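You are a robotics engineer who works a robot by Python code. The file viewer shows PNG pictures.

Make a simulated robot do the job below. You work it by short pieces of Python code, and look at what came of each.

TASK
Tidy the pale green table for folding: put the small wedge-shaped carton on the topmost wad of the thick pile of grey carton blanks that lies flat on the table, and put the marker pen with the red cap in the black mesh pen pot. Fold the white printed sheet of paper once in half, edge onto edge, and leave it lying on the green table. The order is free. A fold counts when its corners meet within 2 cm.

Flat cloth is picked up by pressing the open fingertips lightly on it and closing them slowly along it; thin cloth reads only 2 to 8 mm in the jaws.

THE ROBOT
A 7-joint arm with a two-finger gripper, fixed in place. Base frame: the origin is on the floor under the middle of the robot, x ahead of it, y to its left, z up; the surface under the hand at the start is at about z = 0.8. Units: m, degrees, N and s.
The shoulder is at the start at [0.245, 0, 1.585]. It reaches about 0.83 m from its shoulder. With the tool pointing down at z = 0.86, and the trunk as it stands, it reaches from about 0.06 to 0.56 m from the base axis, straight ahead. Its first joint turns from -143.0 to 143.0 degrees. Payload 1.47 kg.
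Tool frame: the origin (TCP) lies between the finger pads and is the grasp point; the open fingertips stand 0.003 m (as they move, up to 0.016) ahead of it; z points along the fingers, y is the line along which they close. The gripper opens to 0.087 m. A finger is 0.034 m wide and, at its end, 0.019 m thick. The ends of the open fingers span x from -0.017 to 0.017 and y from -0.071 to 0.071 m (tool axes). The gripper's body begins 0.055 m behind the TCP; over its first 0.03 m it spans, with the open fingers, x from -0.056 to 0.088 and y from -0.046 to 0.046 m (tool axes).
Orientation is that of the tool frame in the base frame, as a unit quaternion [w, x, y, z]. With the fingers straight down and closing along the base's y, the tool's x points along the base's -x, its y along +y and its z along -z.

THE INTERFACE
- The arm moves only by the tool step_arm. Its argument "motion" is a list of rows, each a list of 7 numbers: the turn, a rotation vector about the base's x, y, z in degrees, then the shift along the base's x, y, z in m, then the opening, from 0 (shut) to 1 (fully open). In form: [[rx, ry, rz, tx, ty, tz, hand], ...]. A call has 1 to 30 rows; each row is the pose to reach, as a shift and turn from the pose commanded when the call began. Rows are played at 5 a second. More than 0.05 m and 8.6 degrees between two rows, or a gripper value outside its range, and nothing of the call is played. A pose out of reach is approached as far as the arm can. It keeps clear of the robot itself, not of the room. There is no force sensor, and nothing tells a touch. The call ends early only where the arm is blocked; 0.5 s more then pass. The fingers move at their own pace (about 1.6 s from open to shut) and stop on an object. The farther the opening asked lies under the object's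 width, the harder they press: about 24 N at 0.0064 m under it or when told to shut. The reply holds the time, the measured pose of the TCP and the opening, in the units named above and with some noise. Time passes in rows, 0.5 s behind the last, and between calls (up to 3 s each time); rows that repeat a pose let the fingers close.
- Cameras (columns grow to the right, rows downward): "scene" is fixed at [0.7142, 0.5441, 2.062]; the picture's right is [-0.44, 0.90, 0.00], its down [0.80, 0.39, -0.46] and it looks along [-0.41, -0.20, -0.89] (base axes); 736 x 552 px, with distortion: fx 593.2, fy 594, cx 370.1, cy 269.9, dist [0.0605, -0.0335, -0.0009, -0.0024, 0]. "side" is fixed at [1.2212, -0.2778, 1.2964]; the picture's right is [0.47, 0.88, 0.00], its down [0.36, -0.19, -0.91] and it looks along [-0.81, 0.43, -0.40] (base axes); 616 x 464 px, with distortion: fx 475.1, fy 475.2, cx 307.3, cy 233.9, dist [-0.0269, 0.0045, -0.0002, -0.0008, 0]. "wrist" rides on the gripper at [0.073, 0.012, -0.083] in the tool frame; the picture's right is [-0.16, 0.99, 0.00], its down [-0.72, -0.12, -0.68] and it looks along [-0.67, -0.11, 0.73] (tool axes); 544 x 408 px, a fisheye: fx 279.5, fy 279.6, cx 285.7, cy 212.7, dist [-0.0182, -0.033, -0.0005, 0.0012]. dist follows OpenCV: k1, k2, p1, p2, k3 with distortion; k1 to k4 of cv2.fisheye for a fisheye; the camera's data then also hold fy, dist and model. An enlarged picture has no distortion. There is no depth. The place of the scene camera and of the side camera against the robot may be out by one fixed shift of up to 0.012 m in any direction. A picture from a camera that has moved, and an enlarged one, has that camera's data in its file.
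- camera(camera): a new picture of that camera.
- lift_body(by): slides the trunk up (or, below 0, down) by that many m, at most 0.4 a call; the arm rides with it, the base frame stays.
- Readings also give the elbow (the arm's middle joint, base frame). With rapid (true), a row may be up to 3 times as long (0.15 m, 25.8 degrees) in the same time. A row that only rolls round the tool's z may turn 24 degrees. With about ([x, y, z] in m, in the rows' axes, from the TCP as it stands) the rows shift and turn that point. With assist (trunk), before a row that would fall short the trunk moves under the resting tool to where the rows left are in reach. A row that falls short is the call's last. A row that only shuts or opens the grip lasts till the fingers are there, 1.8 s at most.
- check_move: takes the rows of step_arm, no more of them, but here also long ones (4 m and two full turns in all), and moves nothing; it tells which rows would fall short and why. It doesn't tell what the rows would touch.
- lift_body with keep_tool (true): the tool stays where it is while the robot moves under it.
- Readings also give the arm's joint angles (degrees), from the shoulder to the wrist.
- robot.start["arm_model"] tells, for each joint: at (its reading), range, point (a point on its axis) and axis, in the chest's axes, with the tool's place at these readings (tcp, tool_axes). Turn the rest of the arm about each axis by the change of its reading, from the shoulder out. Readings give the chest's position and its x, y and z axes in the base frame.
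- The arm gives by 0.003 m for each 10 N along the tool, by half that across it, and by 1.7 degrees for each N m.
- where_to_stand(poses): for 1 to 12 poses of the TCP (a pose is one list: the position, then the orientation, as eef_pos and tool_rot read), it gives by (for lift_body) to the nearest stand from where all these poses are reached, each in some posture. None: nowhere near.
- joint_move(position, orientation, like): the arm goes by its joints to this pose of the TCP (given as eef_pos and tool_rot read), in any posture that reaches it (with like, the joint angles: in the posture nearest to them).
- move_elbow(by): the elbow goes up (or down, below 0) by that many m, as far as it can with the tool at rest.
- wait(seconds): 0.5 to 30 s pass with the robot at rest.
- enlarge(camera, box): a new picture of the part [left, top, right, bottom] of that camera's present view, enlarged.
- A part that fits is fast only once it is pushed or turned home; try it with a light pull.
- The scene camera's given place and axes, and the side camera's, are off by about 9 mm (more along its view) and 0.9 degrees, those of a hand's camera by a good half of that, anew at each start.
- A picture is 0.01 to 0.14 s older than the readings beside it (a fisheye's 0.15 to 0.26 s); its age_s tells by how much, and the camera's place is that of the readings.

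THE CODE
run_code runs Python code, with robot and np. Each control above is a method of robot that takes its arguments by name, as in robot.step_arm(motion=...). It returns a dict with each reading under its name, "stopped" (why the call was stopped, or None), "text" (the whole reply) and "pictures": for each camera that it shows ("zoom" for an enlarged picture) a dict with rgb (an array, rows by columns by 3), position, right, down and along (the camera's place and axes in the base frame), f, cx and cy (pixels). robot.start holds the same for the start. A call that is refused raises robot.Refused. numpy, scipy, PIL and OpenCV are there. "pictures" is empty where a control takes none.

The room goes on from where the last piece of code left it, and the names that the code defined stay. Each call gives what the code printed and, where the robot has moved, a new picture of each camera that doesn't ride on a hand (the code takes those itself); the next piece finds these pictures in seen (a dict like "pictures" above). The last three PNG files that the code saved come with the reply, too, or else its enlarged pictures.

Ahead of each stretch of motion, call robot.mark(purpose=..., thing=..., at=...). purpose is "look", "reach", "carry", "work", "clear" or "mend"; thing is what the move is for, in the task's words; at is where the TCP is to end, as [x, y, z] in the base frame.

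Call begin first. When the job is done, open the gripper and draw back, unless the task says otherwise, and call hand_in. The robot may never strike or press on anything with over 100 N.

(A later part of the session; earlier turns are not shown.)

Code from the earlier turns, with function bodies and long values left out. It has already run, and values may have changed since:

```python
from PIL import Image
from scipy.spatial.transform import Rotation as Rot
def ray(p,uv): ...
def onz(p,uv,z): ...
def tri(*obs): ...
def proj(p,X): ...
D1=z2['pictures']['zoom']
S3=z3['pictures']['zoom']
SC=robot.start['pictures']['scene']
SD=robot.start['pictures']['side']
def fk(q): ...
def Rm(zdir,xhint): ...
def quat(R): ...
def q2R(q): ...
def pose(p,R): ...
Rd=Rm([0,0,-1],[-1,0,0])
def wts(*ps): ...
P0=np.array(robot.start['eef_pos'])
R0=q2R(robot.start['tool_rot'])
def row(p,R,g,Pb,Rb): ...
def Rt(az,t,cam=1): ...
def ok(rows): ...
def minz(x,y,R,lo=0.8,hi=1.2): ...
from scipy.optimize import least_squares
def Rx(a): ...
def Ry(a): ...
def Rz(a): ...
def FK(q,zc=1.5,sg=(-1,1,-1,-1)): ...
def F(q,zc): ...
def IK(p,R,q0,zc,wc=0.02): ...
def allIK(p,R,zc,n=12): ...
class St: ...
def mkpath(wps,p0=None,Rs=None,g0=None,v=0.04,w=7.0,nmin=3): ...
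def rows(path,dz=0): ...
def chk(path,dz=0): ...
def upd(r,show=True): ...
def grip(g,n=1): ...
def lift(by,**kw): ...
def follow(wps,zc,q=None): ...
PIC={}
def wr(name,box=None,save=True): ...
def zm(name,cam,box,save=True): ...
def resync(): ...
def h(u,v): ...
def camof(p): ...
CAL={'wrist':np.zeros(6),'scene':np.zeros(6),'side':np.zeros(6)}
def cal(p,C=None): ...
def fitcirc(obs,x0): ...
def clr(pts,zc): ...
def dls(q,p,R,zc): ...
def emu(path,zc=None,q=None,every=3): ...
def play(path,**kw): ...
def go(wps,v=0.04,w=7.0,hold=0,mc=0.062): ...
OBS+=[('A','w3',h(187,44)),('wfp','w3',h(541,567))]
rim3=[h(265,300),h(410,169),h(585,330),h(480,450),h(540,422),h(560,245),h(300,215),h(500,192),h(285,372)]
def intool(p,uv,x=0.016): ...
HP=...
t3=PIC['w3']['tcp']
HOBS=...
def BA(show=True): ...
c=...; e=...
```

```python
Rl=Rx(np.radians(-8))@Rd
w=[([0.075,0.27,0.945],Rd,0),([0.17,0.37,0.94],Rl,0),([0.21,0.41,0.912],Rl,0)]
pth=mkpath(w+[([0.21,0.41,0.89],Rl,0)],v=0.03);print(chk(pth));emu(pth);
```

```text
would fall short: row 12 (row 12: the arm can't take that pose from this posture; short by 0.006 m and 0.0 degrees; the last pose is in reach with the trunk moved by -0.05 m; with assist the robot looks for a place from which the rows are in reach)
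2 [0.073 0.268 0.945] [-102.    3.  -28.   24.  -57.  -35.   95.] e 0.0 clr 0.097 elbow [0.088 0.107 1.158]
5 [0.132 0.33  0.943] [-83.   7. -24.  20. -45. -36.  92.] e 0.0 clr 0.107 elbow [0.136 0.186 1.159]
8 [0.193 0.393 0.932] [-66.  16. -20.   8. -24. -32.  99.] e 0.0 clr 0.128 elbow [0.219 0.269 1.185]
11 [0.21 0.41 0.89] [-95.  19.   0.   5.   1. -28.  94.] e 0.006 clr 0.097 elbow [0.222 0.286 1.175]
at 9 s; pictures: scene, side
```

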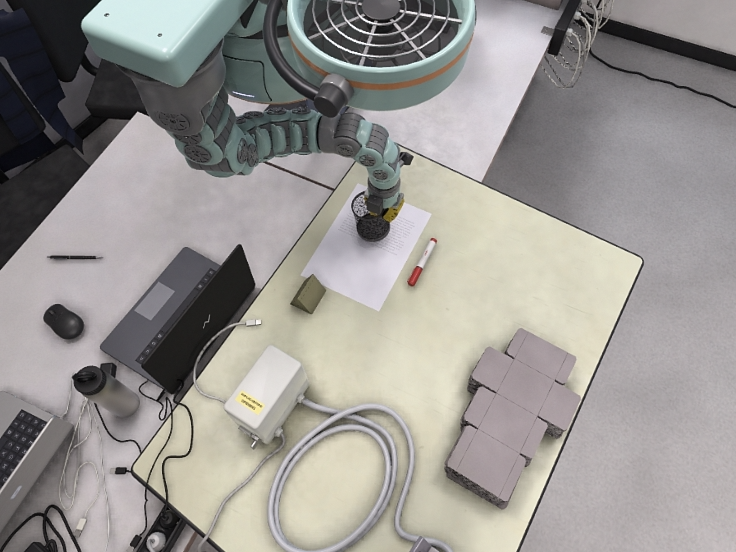

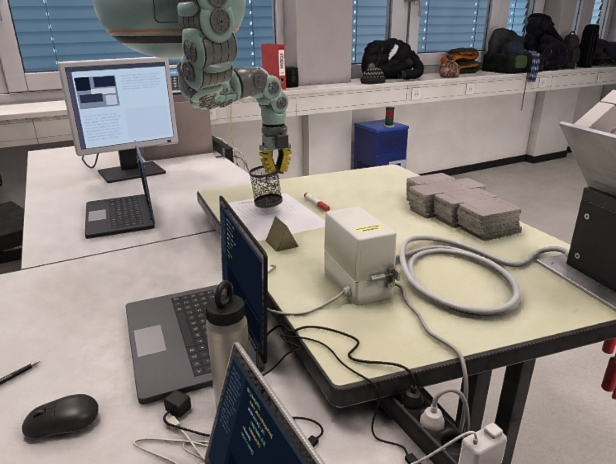

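```python
w=[([0.075,0.27,0.945],Rd,0),([0.185,0.365,0.942],Rd,0),([0.235,0.405,0.915],Rd,0)]
pth=mkpath(w+[([0.235,0.42,0.89],Rd,0)],v=0.03);t=chk(pth);print(t)
if 'every' in t:
    robot.mark(purpose='carry',thing='black mesh pen pot',at=[0.235,0.42,0.893])
    go(w,v=0.03)
    wr('w6');zm('d13','side',[290,130,430,250]);zm('s13','scene',[350,250,500,360])
```

```text
every row is in reach
t 12.0 pos [0.2344, 0.4044, 0.9162] err mm [-0.6 -0.6  1.2] deg [ 0.  -0.2  0. ] grip 0.0002 q [-59.  12. -22.  11. -33. -30.  89.] zc 1.3964 elbow [0.2296, 0.2431, 1.1627] stopped None
at 12 s; pictures: scene, side, w6.png, d13.png, s13.png
```

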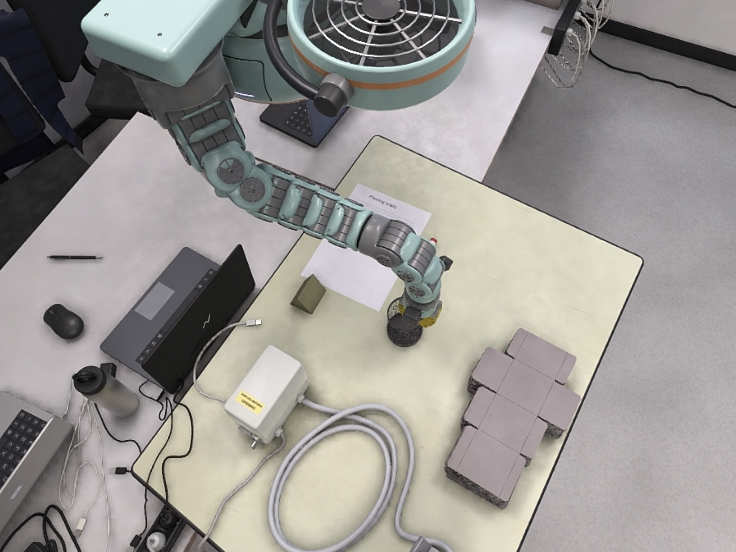

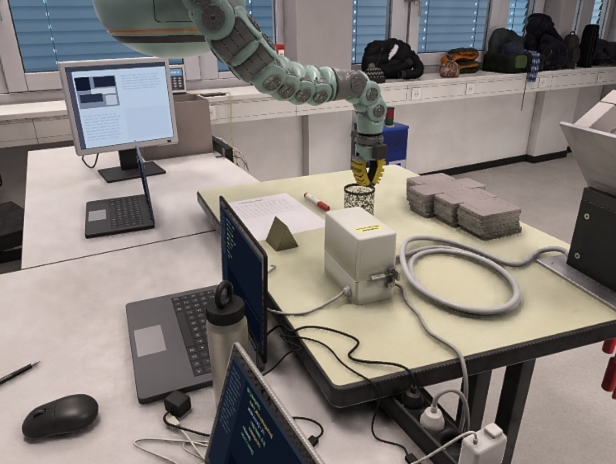

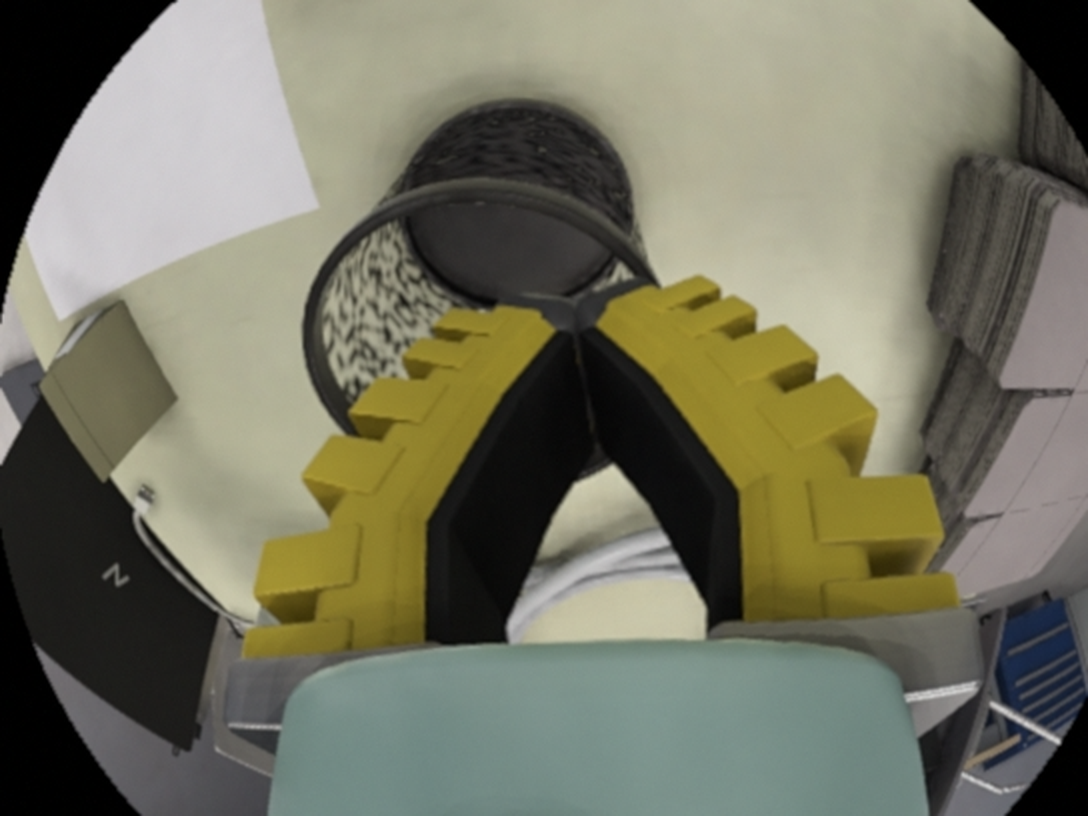

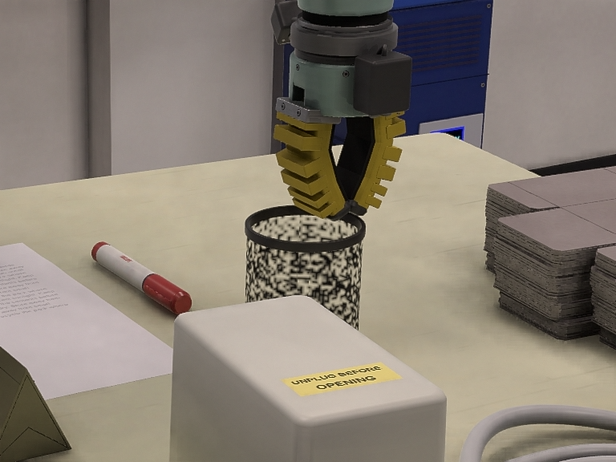

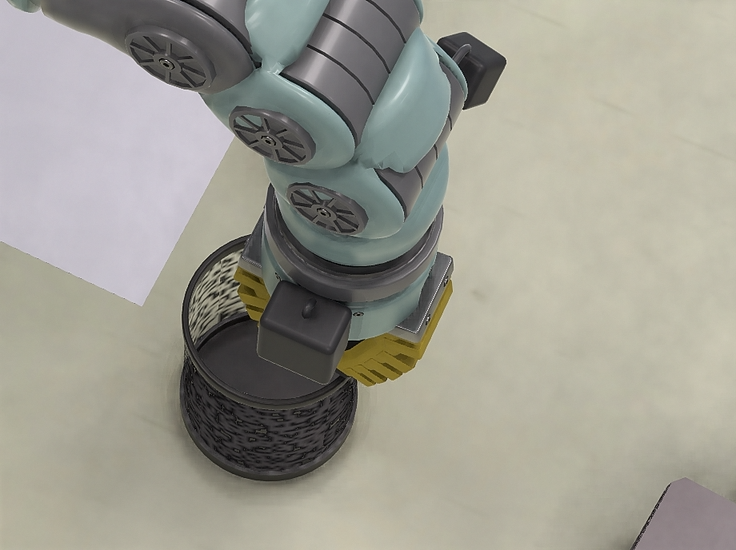

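```python
c,e=fitcirc([('w6',[h(303,330),h(480,178),h(640,262),h(345,432),h(360,225)]),('s13',[(181,320),(215,257),(270,410),(320,402)]),('d13',[(245,228),(365,228)])],[0.235,0.385,0.9,0.042]);print(c.round(4),e);POT1=c[:2]
print('lid',tri((cal(SC),(241,245)),(cal(SD),(221,196))),tri((cal(PIC['w6']),h(190,750)),(cal(SC),(172,396))))
for uv in [(295,98),(250,176),(272,203),(240,305),(378,48),(345,112)]: print('pile',onz(cal(S3),uv,0.864))
print('box',tri((cal(SC),(271,346)),(cal(PIC['d13']),(176,313))),tri((cal(SC),(303,364)),(cal(PIC['d13']),(300,295))))
for zc in (1.25,1.22,1.19):
    print(zc,[(t,round(IK([0.258,0.595,0.895],Rt(90,t,-1),[-80,25,-5,5,-10,-20,0],zc,wc=0.001)[1],3)) for t in (15,20,25,30,35,40)])
for nm,R in (('d top',Rt(90,28,1)),('d under',Rt(90,28,-1)),('c top',Rt(-90,28,1)),('c under',Rt(-90,28,-1))):
    print(nm)
    for q,pts in allIK([0.256,0.14,0.835],R,1.396,16): print('   ',q.round(0),'elbow',pts[8],'clr',clr(pts,1.396).round(3))
```

```text
[0.236 0.379 0.897 0.042] [-1.2  1.2  1.9  1.5 -2.1  0.7 -1.1  0.3 -0.2  1.2 -2.3]
lid (array([ 0.265, -0.003,  0.952]), [0.0009, 0.0009]) (array([0.576, 0.022, 0.94 ]), [0.0358, 0.0358])
pile [0.217 0.558 0.864]
pile [0.293 0.55  0.864]
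pile [0.306 0.573 0.864]
pile [0.39  0.58  0.864]
pile [0.147 0.604 0.864]
pile [0.211 0.599 0.864]
box (array([0.431, 0.166, 0.939]), [0.0026, 0.0026]) (array([0.436, 0.242, 0.936]), [0.0023, 0.0023])
1.25 [(15, np.float64(0.025)), (20, np.float64(0.017)), (25, np.float64(0.009)), (30, np.float64(0.001)), (35, np.float64(0.0)), (40, np.float64(0.0))]
1.22 [(15, np.float64(0.021)), (20, np.float64(0.013)), (25, np.float64(0.004)), (30, np.float64(0.0)), (35, np.float64(0.0)), (40, np.float64(0.0))]
1.19 [(15, np.float64(0.018)), (20, np.float64(0.01)), (25, np.float64(0.001)), (30, np.float64(0.0)), (35, np.float64(0.0)), (40, np.float64(0.0))]
d top
    [-33. -16.  -8.  30.  18. -20. 103.] elbow [ 0.13  -0.03   1.093] clr 0.041
    [ 85. -20. -11.  31. 164.  30. 172.] elbow [0.279 0.164 1.125] clr 0.096
    [-141.  -17.   11.   29.  164.   19.   77.] elbow [ 0.372 -0.037  1.1  ] clr 0.152
    [ -46.  -15.   -5.   30. -162.   18.  -61.] elbow [ 0.151 -0.061  1.089] clr 0.055
    [-114.  -16.    9.   29.   -7.  -16. -137.] elbow [ 0.328 -0.084  1.092] clr 0.128
    [  58.  -20.  -18.   31.  164.   30. -172.] elbow [0.236 0.162 1.129] clr 0.059
d under
    [ -38.  -16.   -7.   30. -162.   20.  108.] elbow [ 0.136 -0.041  1.092] clr 0.047
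    [-60. -15.  -2.  29.  16. -16. -41.] elbow [ 0.183 -0.087  1.086] clr 0.071
c top
    [-46.  -3. -26.  19. -70. -32. -31.] elbow [0.173 0.129 1.106] clr 0.093
    [ 16. -17. -33.  15.  47.  19. 143.] elbow [0.182 0.202 1.16 ] clr 0.028
    [-38.  -5. -28.  18. 102.  30. 147.] elbow [0.171 0.138 1.115] clr 0.088
    [   5.   13.  -34.  -15.  115.   23. -147.] elbow [0.332 0.173 1.148] clr 0.152
    [-116.   -2.   20.   21.   52.  -35.   22.] elbow [0.318 0.107 1.092] clr 0.107
    [-21.  19. -31. -16. -40. -17.  33.] elbow [0.318 0.211 1.167] clr 0.167
    [-123.   -3.   24.   20. -119.   34. -155.] elbow [0.325 0.115 1.1  ] clr 0.11
    [ 127.  -24.   21.   19.  -18.   10. -155.] elbow [0.285 0.25  1.178] clr 0.153
c under
    [ 18. -17. -33.  15.  45.  18. -37.] elbow [0.184 0.205 1.161] clr 0.027
    [127. -24.  21.  19. -18.  10.  25.] elbow [0.285 0.25  1.178] clr 0.153
    [-40.  -4. -28.  18. 105.  31. -32.] elbow [0.171 0.135 1.112] clr 0.09
    [-141.   22.   28.  -17.   27.  -13.  146.] elbow [0.205 0.233 1.173] clr 0.029
    [-43.  -4. -27.  19. -72. -31. 148.] elbow [0.172 0.132 1.109] clr 0.092
    [ -20.   19.  -32.  -16.  -41.  -17. -146.] elbow [0.319 0.208 1.166] clr 0.166
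    [-121.   -2.   23.   20. -122.   34.   24.] elbow [0.323 0.113 1.097] clr 0.109
    [ 136.  -23.   25.   18.  156.  -12. -152.] elbow [0.295 0.241 1.177] clr 0.16
    [ 15.  10. -33. -15. 106.  25.  32.] elbow [0.333 0.162 1.141] clr 0.143
at 12 s; pictures: none, as the robot has not moved
```

```python
Rw=Rt(-91.5,35,-1)
w=[([0.235,0.40,0.945],Rd,0.0),([0.247,0.27,0.955],Rot.from_rotvec(0.65*Rot.from_matrix(Rw@Rd.T).as_rotvec()).as_matrix()@Rd,0.7),([0.257,0.165,0.893],Rw,0.92)]
w2=[([0.257,0.143,0.836],Rw,0.92),([0.257,0.15,0.91],Rw,0.5),([0.275,0.27,1.0],Rt(-15,35,-1),0.5),([0.27,0.44,1.045],Rt(50,35,-1),0.5),([0.258,0.595,1.075],Rt(84,35,-1),0.5),([0.258,0.595,1.04],Rt(84,35,-1),0.5)]
pth=mkpath(w+w2);print(chk(pth));emu(pth);
```

```text
every row is in reach
2 [0.235 0.388 0.948] [-63.  11. -23.  15. -40. -34.  92.] e 0.0 clr 0.123 elbow [0.21  0.238 1.172]
5 [0.239 0.35  0.953] [-69.  10. -23.  17. -47. -38. 109.] e 0.0 clr 0.118 elbow [0.193 0.227 1.168]
8 [0.244 0.301 0.955] [-60.   7. -30.  17. -65. -39. 123.] e 0.0 clr 0.119 elbow [0.18  0.212 1.176]
11 [0.25  0.245 0.95 ] [-52.   3. -35.  17. -82. -39. 135.] e 0.0 clr 0.111 elbow [0.172 0.195 1.178]
14 [0.257 0.176 0.905] [-50.   0. -31.  19. -80. -38. 148.] e 0.0 clr 0.104 elbow [0.176 0.168 1.144]
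17 [0.257 0.144 0.85 ] [-42.  -1. -27.  16. -73. -34. 154.] e 0.0 clr 0.099 elbow [0.187 0.151 1.111]
20 [0.257 0.155 0.924] [-59.  -1. -33.  22. -87. -38. 141.] e 0.0 clr 0.096 elbow [0.156 0.153 1.152]
23 [0.263 0.18  0.955] [-69.   1. -34.  22. -96. -38. 127.] e 0.0 clr 0.093 elbow [0.133 0.15  1.167]
26 [0.27  0.216 0.977] [ -73.    2.  -35.   22. -102.  -36.  112.] e 0.0 clr 0.087 elbow [0.119 0.15  1.177]
29 [0.275 0.257 0.995] [ -77.    2.  -36.   22. -106.  -34.   96.] e 0.0 clr 0.083 elbow [0.111 0.149 1.184]
32 [0.275 0.3   1.011] [ -80.    3.  -36.   23. -106.  -31.   77.] e 0.0 clr 0.08 elbow [0.106 0.146 1.189]
35 [0.273 0.351 1.025] [ -79.    4.  -36.   23. -101.  -27.   56.] e 0.0 clr 0.081 elbow [0.111 0.154 1.194]
38 [0.271 0.412 1.039] [-72.   5. -36.  22. -90. -25.  34.] e 0.0 clr 0.091 elbow [0.13  0.178 1.2  ]
41 [0.266 0.503 1.058] [-53.  10. -35.  14. -70. -24.  24.] e 0.0 clr 0.129 elbow [0.192 0.236 1.216]
44 [0.258 0.595 1.075] [-61.  27. -20.  -1. -19. -16.  24.] e 0.0 clr 0.148 elbow [0.27  0.322 1.29 ]
46 [0.258 0.595 1.04 ] [-69.  26. -14.  -1. -18. -14.  21.] e 0.0 clr 0.136 elbow [0.263 0.325 1.267]
at 12 s; pictures: scene, side
```

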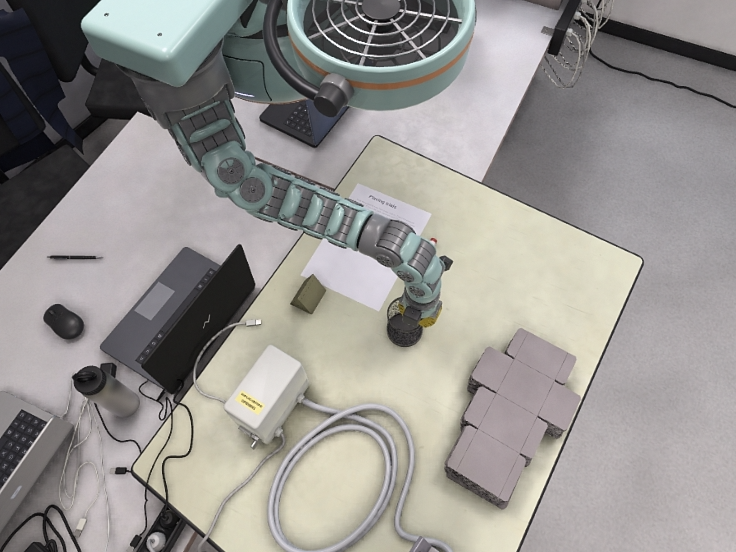

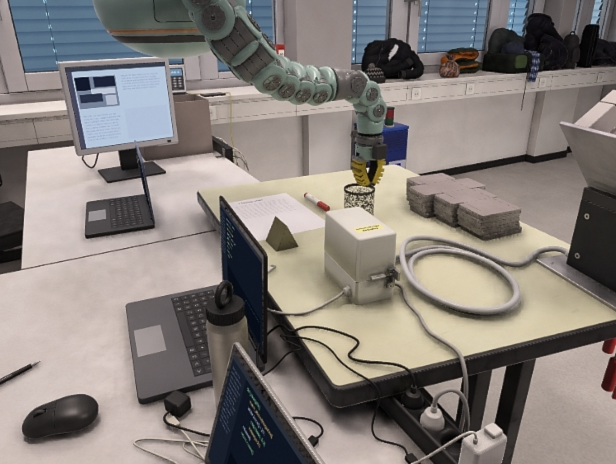

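```python
robot.mark(purpose='reach',thing='wedge-shaped carton',at=[0.257,0.143,0.836])
go(w)
wr('w7');zm('d14','side',[220,150,340,260]);
```

```text
t 16.1 pos [0.2551, 0.166, 0.8936] err mm [-1.9  1.   0.6] deg [-0.1 -0.1  0. ] grip 0.0803 q [-51.  -0. -29.  19. -76. -38. 151.] zc 1.3955 elbow [0.1763, 0.1615, 1.1305] stopped None
at 16 s; pictures: scene, side, w7.png, d14.png
```

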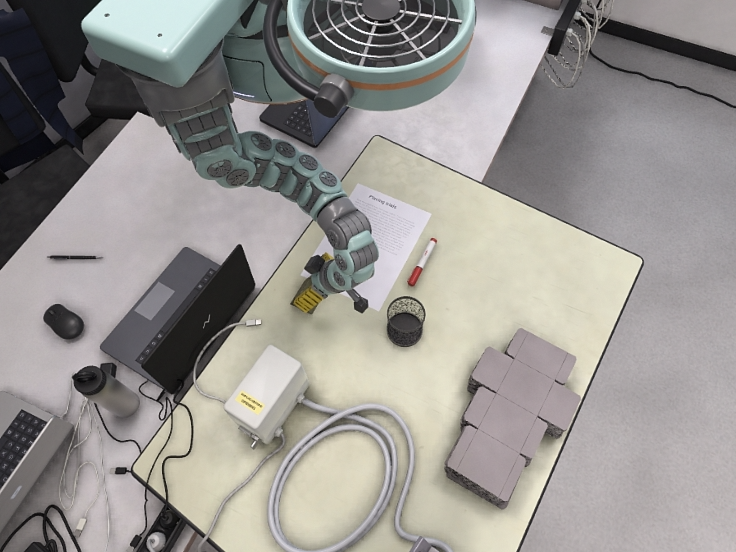

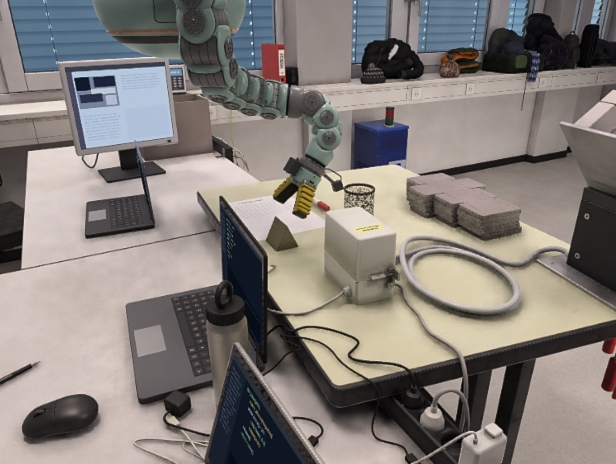

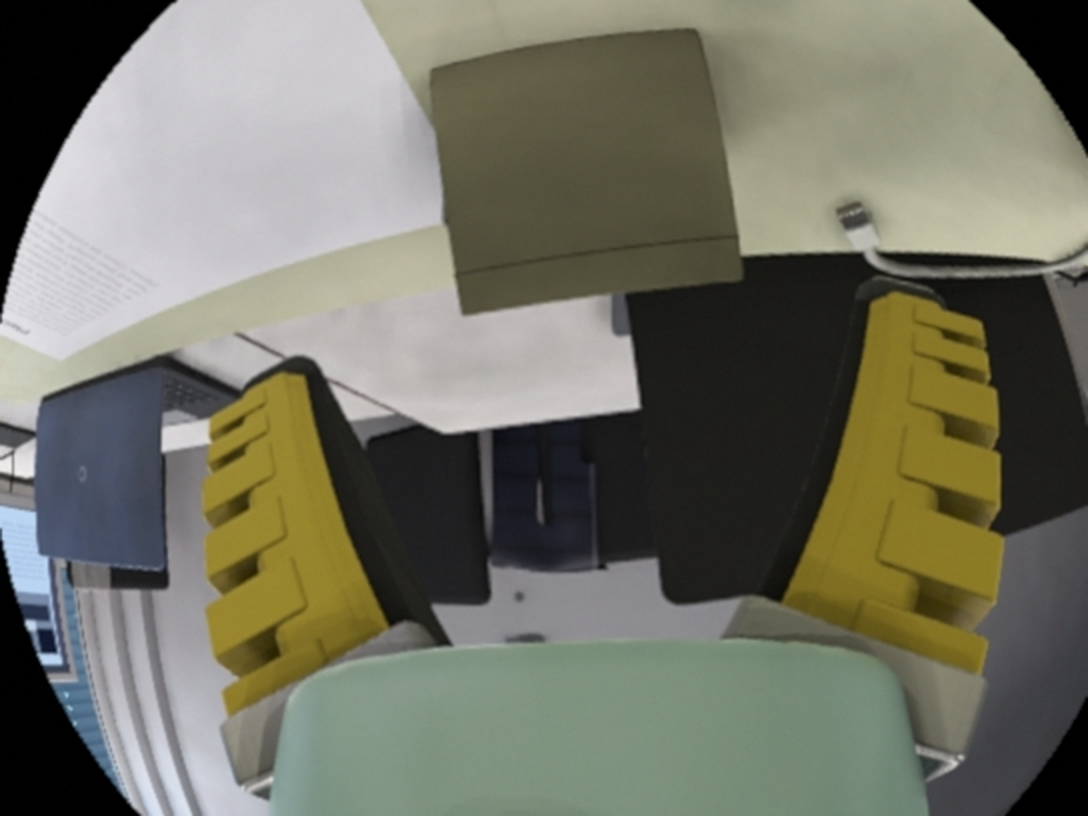

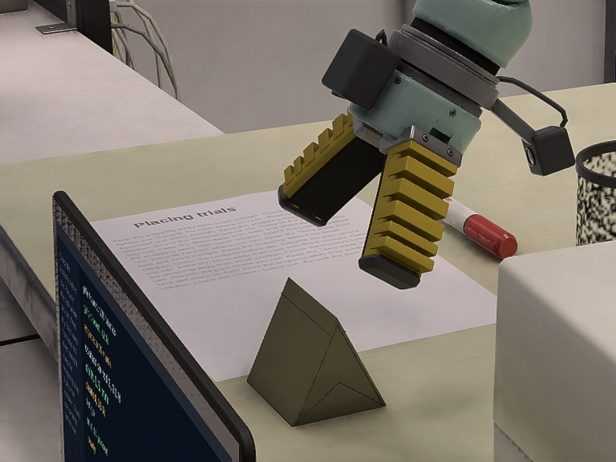

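```python
p=cal(PIC['w7'])
print('base +y',onz(p,h(430,70),0.802),onz(p,h(697,28),0.802))
print('ridge',tri((p,h(463,315)),(cal(PIC['d14']),(289,278))),tri((p,h(742,279)),(cal(PIC['d14']),(337,322))))
print('side',onz(cal(PIC['d14']),(293,426),0.802),onz(cal(PIC['d14']),(386,405),0.802),onz(cal(PIC['d14']),(247,380),0.802))
print('side before',onz(cal(D1),(295,389),0.802),onz(cal(D1),(380,372),0.802),onz(cal(D1),(252,346),0.802))
```

```text
base +y [0.225 0.172 0.802] [0.295 0.172 0.802]
ridge (array([0.224, 0.141, 0.862]), [0.0002, 0.0002]) (array([0.295, 0.138, 0.861]), [0.0004, 0.0004])
side [0.292 0.11  0.802] [0.293 0.168 0.802] [0.222 0.112 0.802]
side before [0.29  0.111 0.802] [0.294 0.168 0.802] [0.219 0.113 0.802]
at 16 s; pictures: none, as the robot has not moved
```

```python
go([([0.2588,0.143,0.836],Rw,0.88)],v=0.025)
grip(0.5,2)
wr('w8');zm('d15','side',[220,150,340,260]);
```

```text
t 17.6 pos [0.2585, 0.1424, 0.8374] err mm [-0.3 -0.6  1.4] deg [-0.2 -0.   0.1] grip 0.0781 q [-42.  -1. -25.  16. -68. -34. 156.] zc 1.3955 elbow [0.194, 0.1505, 1.1029] stopped None
t 18.5 pos [0.2585, 0.1424, 0.8374] err mm [-0.3 -0.6  1.4] deg [-0.2 -0.   0.1] grip 0.0734 q [-42.  -1. -25.  16. -68. -34. 156.] zc 1.3955 elbow [0.194, 0.1505, 1.1029] stopped None
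at 19 s; pictures: scene, side, w8.png, d15.png
```

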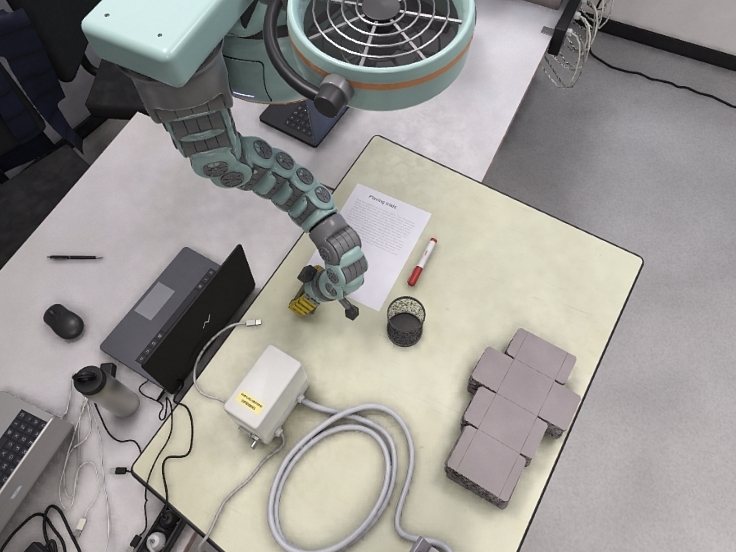

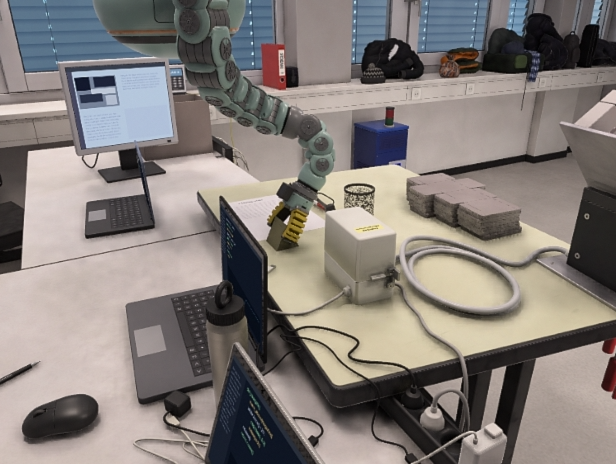

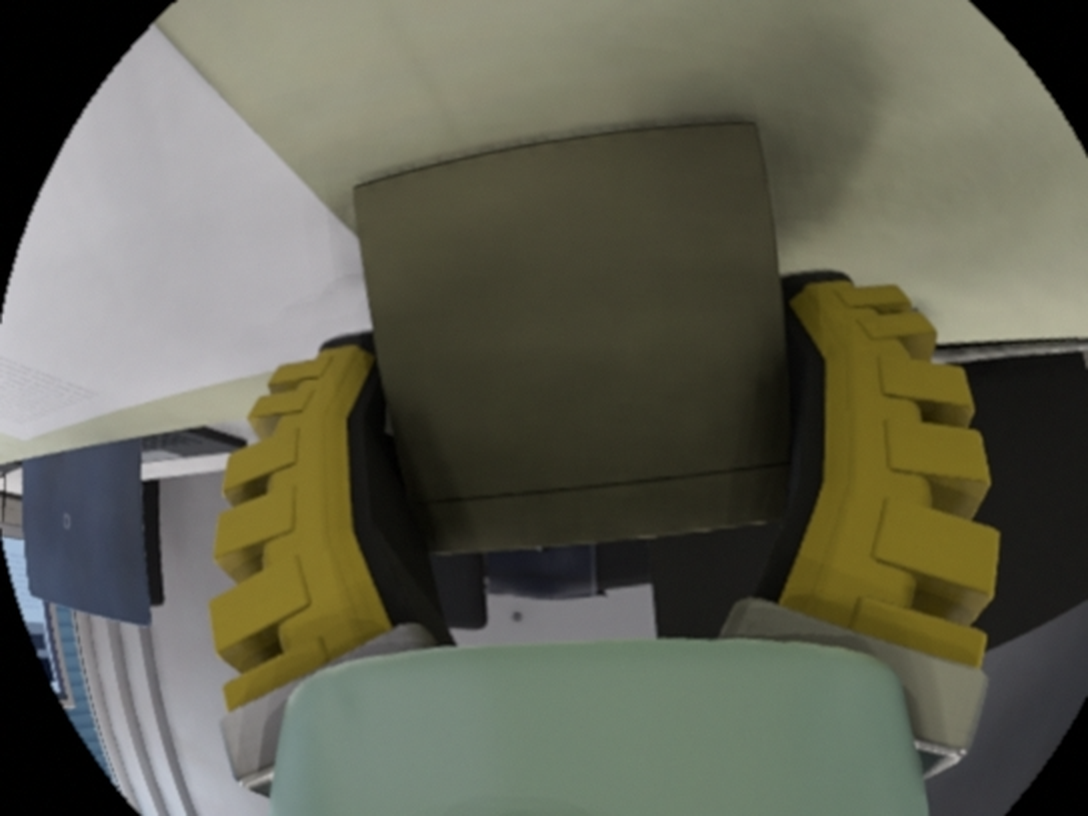

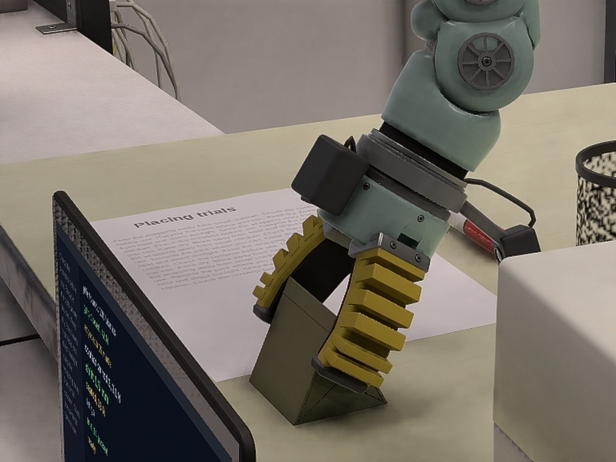

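```python
robot.mark(purpose='carry',thing='wedge-shaped carton',at=[0.258,0.595,0.899])
go([([0.2588,0.148,0.885],Rw,0.5)],v=0.02)
wr('w9');zm('d16','side',[220,150,340,260]);
```

```text
t 19.8 pos [0.2582, 0.1477, 0.8861] err mm [-0.6 -0.3  1.1] deg [-0.2 -0.   0.1] grip 0.0734 q [-46.  -2. -31.  19. -82. -36. 148.] zc 1.3945 elbow [0.176, 0.1544, 1.1356] stopped None
at 20 s; pictures: scene, side, w9.png, d16.png
```

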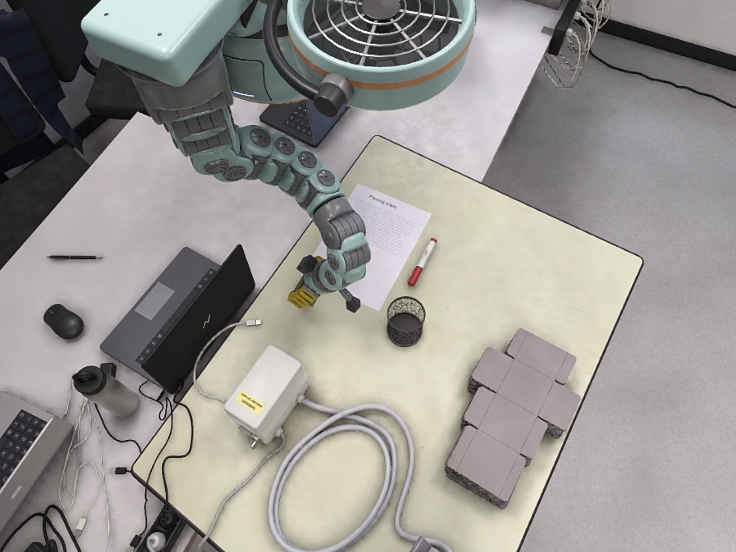

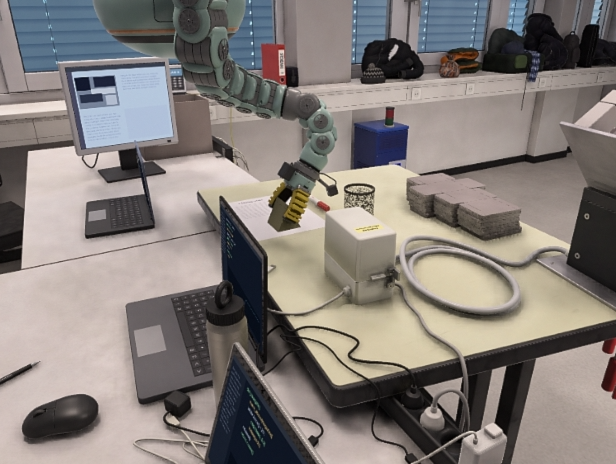

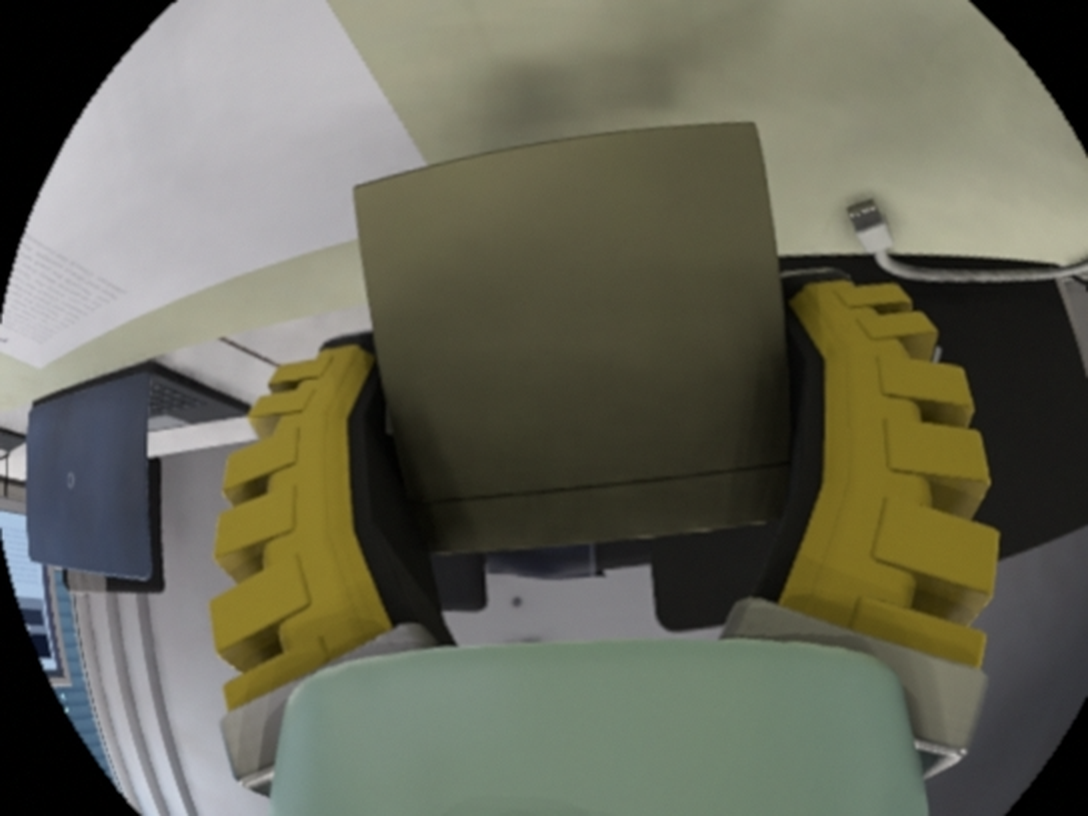

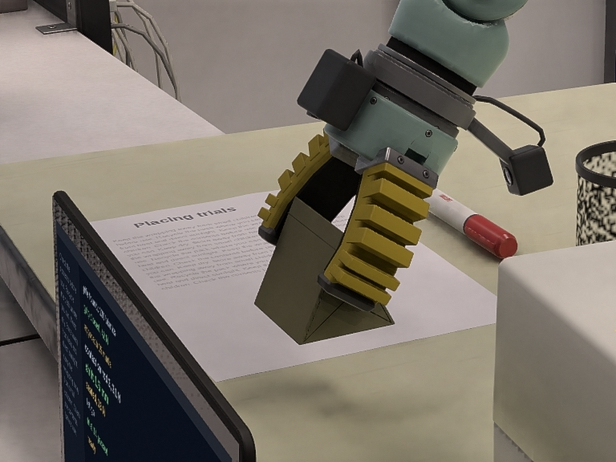

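```python
Rp=Rt(84.5,35,-1)
w=[([0.265,0.19,0.955],Rt(-65,35,-1),0.5),([0.275,0.28,1.0],Rt(-10,35,-1),0.5),([0.27,0.44,1.045],Rt(52,35,-1),0.5),([0.257,0.60,1.075],Rp,0.5)]
pth=mkpath(w+[([0.257,0.60,1.05],Rp,0.5)]);t=chk(pth);print(t)
if 'every' in t:
    r=go(w,w=7.5)
    if r and not r['stopped']:
        lift(-0.153)
    wr('w10');zm('d17','side',[370,130,500,240]);zm('s17','scene',[430,310,580,440])
```

```text
every row is in reach
t 25.6 pos [0.2548, 0.5995, 1.0763] err mm [-2.2 -0.5  1.3] deg [ 0.2 -0.  -0. ] grip 0.073 q [-65.  25. -17.   3. -18. -18.  17.] zc 1.3923 elbow [0.2654, 0.3191, 1.2684] stopped None
t 27.9 pos [0.2564, 0.5989, 0.9238] err mm [-0.6 -1.1  1.8] deg [ 0.1 -0.  -0.3] grip 0.073 q [-65.  25. -17.   3. -18. -18.  17.] zc 1.241 elbow [0.2631, 0.3195, 1.1161] stopped None
at 28 s; pictures: scene, side, w10.png, d17.png, s17.png
```

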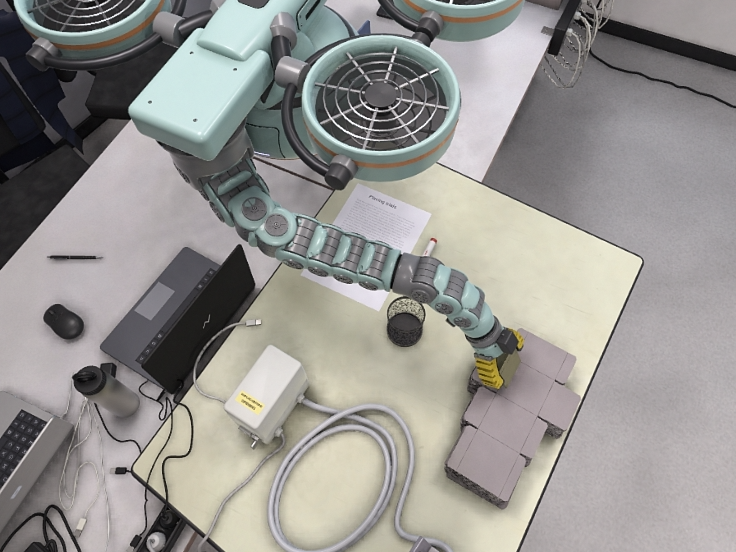

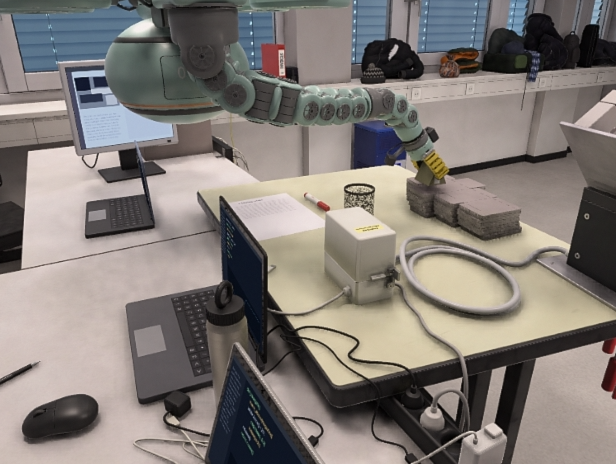

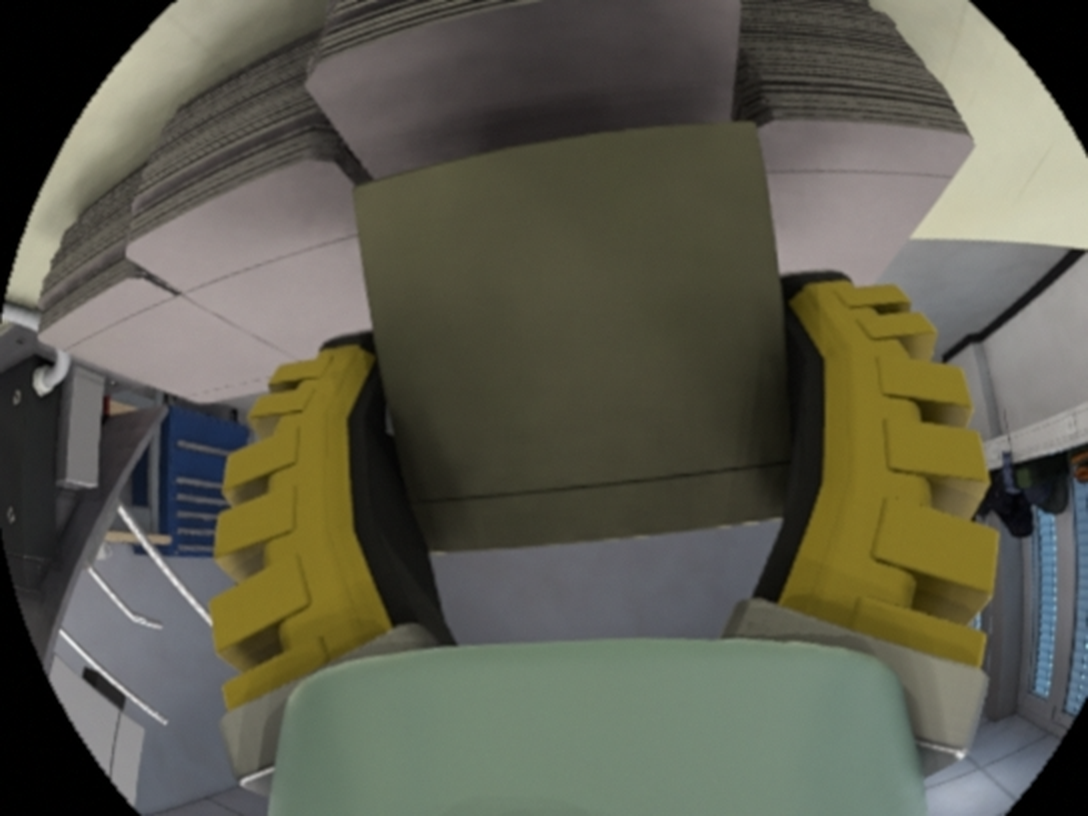

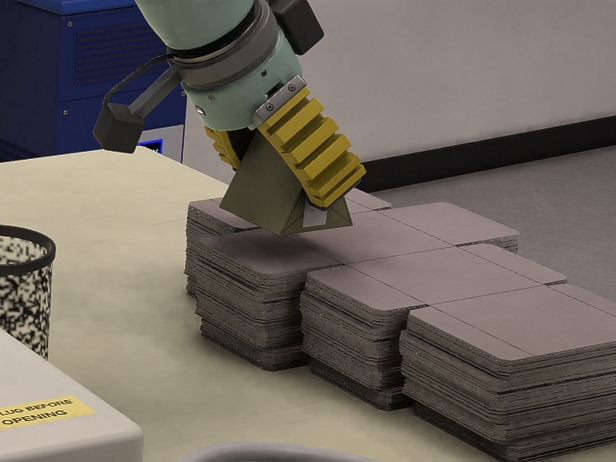

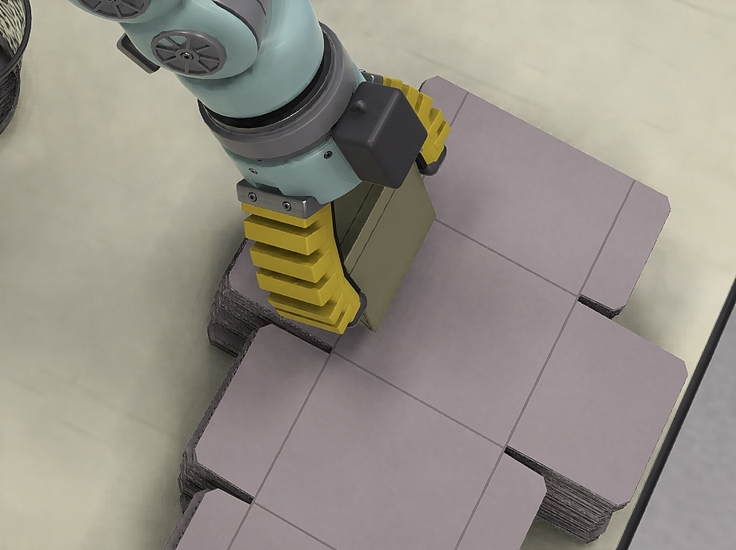

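```python
a,b,c_=cal(PIC['w10']),cal(PIC['s17']),cal(PIC['d17'])
print('pile pt',tri((a,h(182,294)),(b,(254,503)),(c_,(428,305))),tri((b,(254,503)),(c_,(428,305))),tri((b,(333,351)),(c_,(345,264))))
print('wedge corner',tri((b,(374,331)),(c_,(353,227))), tri((a,h(355,186)),(c_,(278,236))),tri((a,h(756,122)),(c_,(219,205))))
print('flap',tri((a,h(307,84)),(c_,(265,275))))
```

```text
pile pt (array([0.387, 0.602, 0.865]), [0.0014, 0.0017, 0.001]) (array([0.385, 0.604, 0.863]), [0.0002, 0.0002]) (array([0.302, 0.612, 0.864]), [0.0006, 0.0006])
wedge corner (array([0.291, 0.625, 0.885]), [0.001, 0.001]) (array([0.288, 0.566, 0.887]), [0.0002, 0.0002]) (array([0.218, 0.574, 0.887]), [0.0008, 0.0008])
flap (array([0.294, 0.552, 0.865]), [0.001, 0.001])
at 28 s; pictures: none, as the robot has not moved
```

```python
r=go([([0.259,0.603,0.899],Rp,0.5)],v=0.012)
zm('d18','side',[370,130,500,240])
if r and not r['stopped']:
    robot.mark(purpose='clear',thing='wedge-shaped carton',at=[0.259,0.603,1.05])
    grip(1.0)
    wr('w11')
    lift(0.15)
    zm('d19','side',[370,130,500,240])
```

```text
t 29.1 pos [0.2583, 0.6027, 0.9034] err mm [-0.7 -0.3  4.4] deg [ 0.2  0.1 -0.1] grip 0.073 q [-70.  26. -13.   0. -16. -15.  17.] zc 1.2411 elbow [0.2617, 0.3263, 1.1156] stopped None
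t 29.8 pos [0.2582, 0.6028, 0.8999] err mm [-0.8 -0.2  0.9] deg [ 0.2  0.1 -0.1] grip 0.087 q [-70.  26. -13.   0. -16. -15.  17.] zc 1.2409 elbow [0.2649, 0.3246, 1.1118] stopped None
t 32.1 pos [0.2589, 0.6019, 1.0498] err mm [-0.1 -1.1  0.8] deg [ 0.1  0.1 -0.1] grip 0.087 q [-71.  26. -13.  -0. -15. -15.  17.] zc 1.3938 elbow [0.2621, 0.3286, 1.2668] stopped None
at 32 s; pictures: scene, side, d18.png, w11.png, d19.png
```

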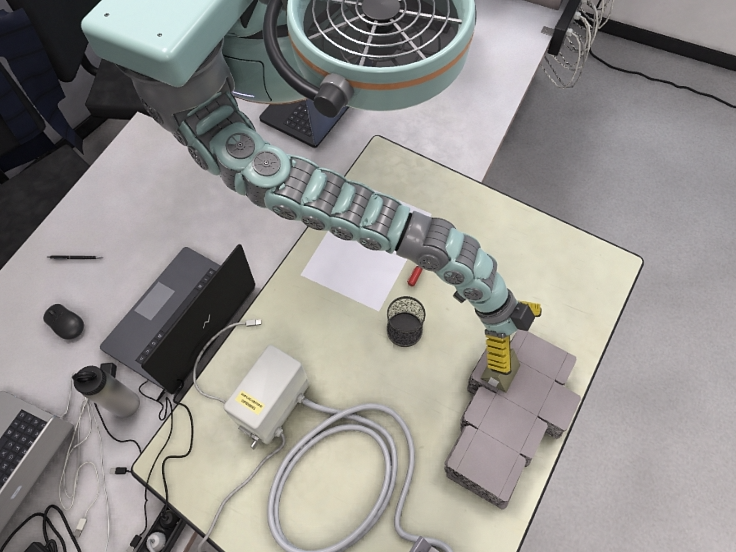

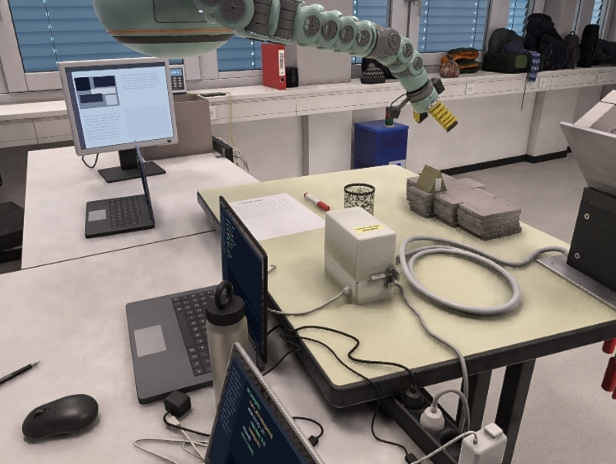

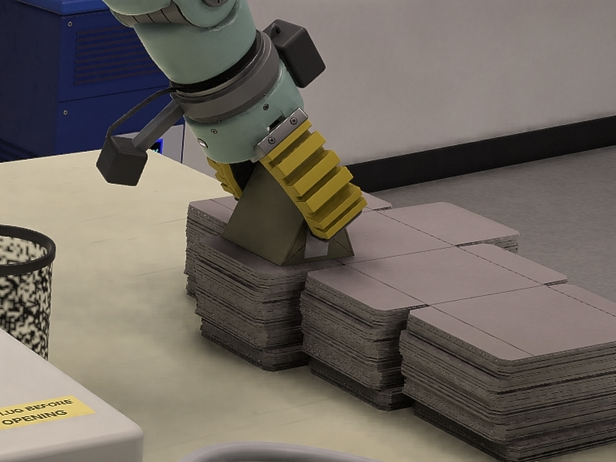

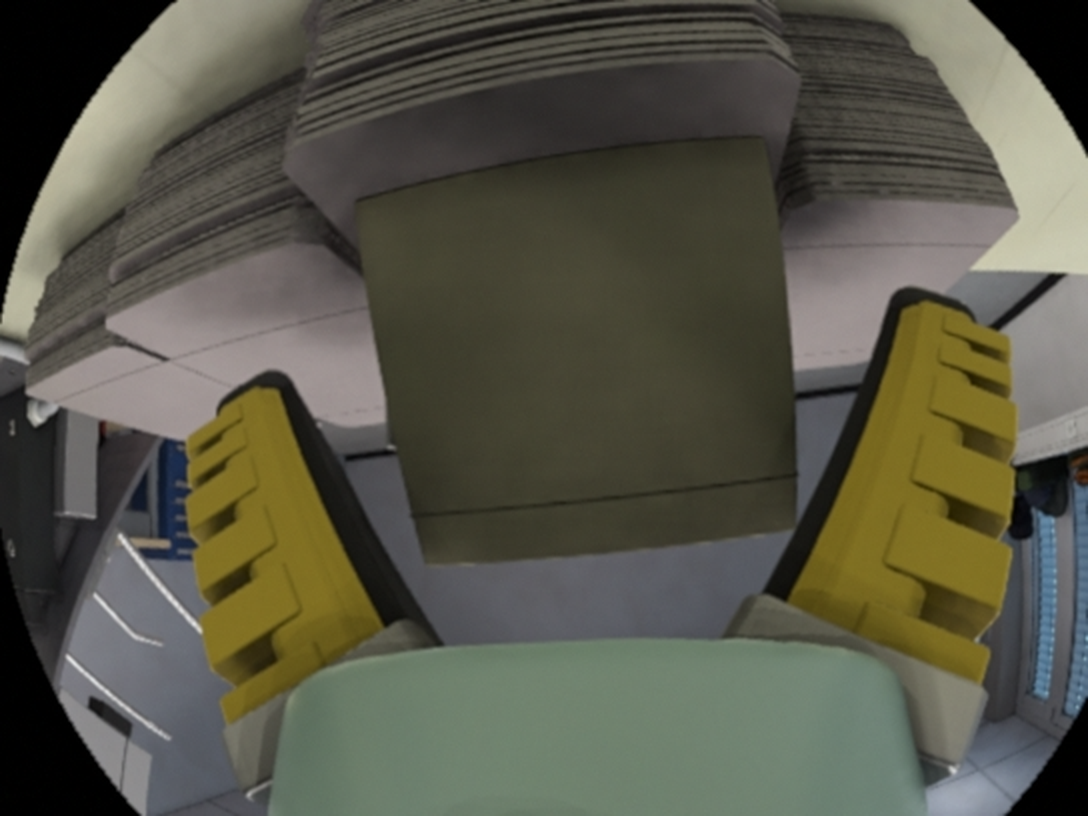

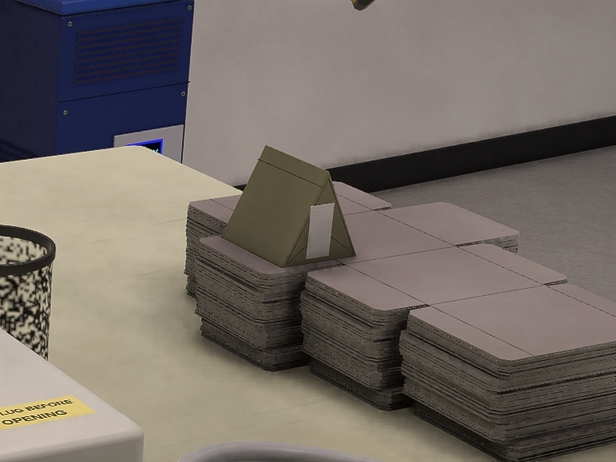

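```python
d=zm('d20','side',[222,170,332,252])
s=zm('s20','scene',[285,165,455,320])
g=d['rgb'].astype(float).mean(2);g=np.clip((g-np.percentile(g,60))*6+128,0,255).astype(np.uint8);Image.fromarray(g).resize((1232,920)).save('d20c.png')
```

```text
at 32 s; pictures: d20.png, s20.png, d20c.png
```

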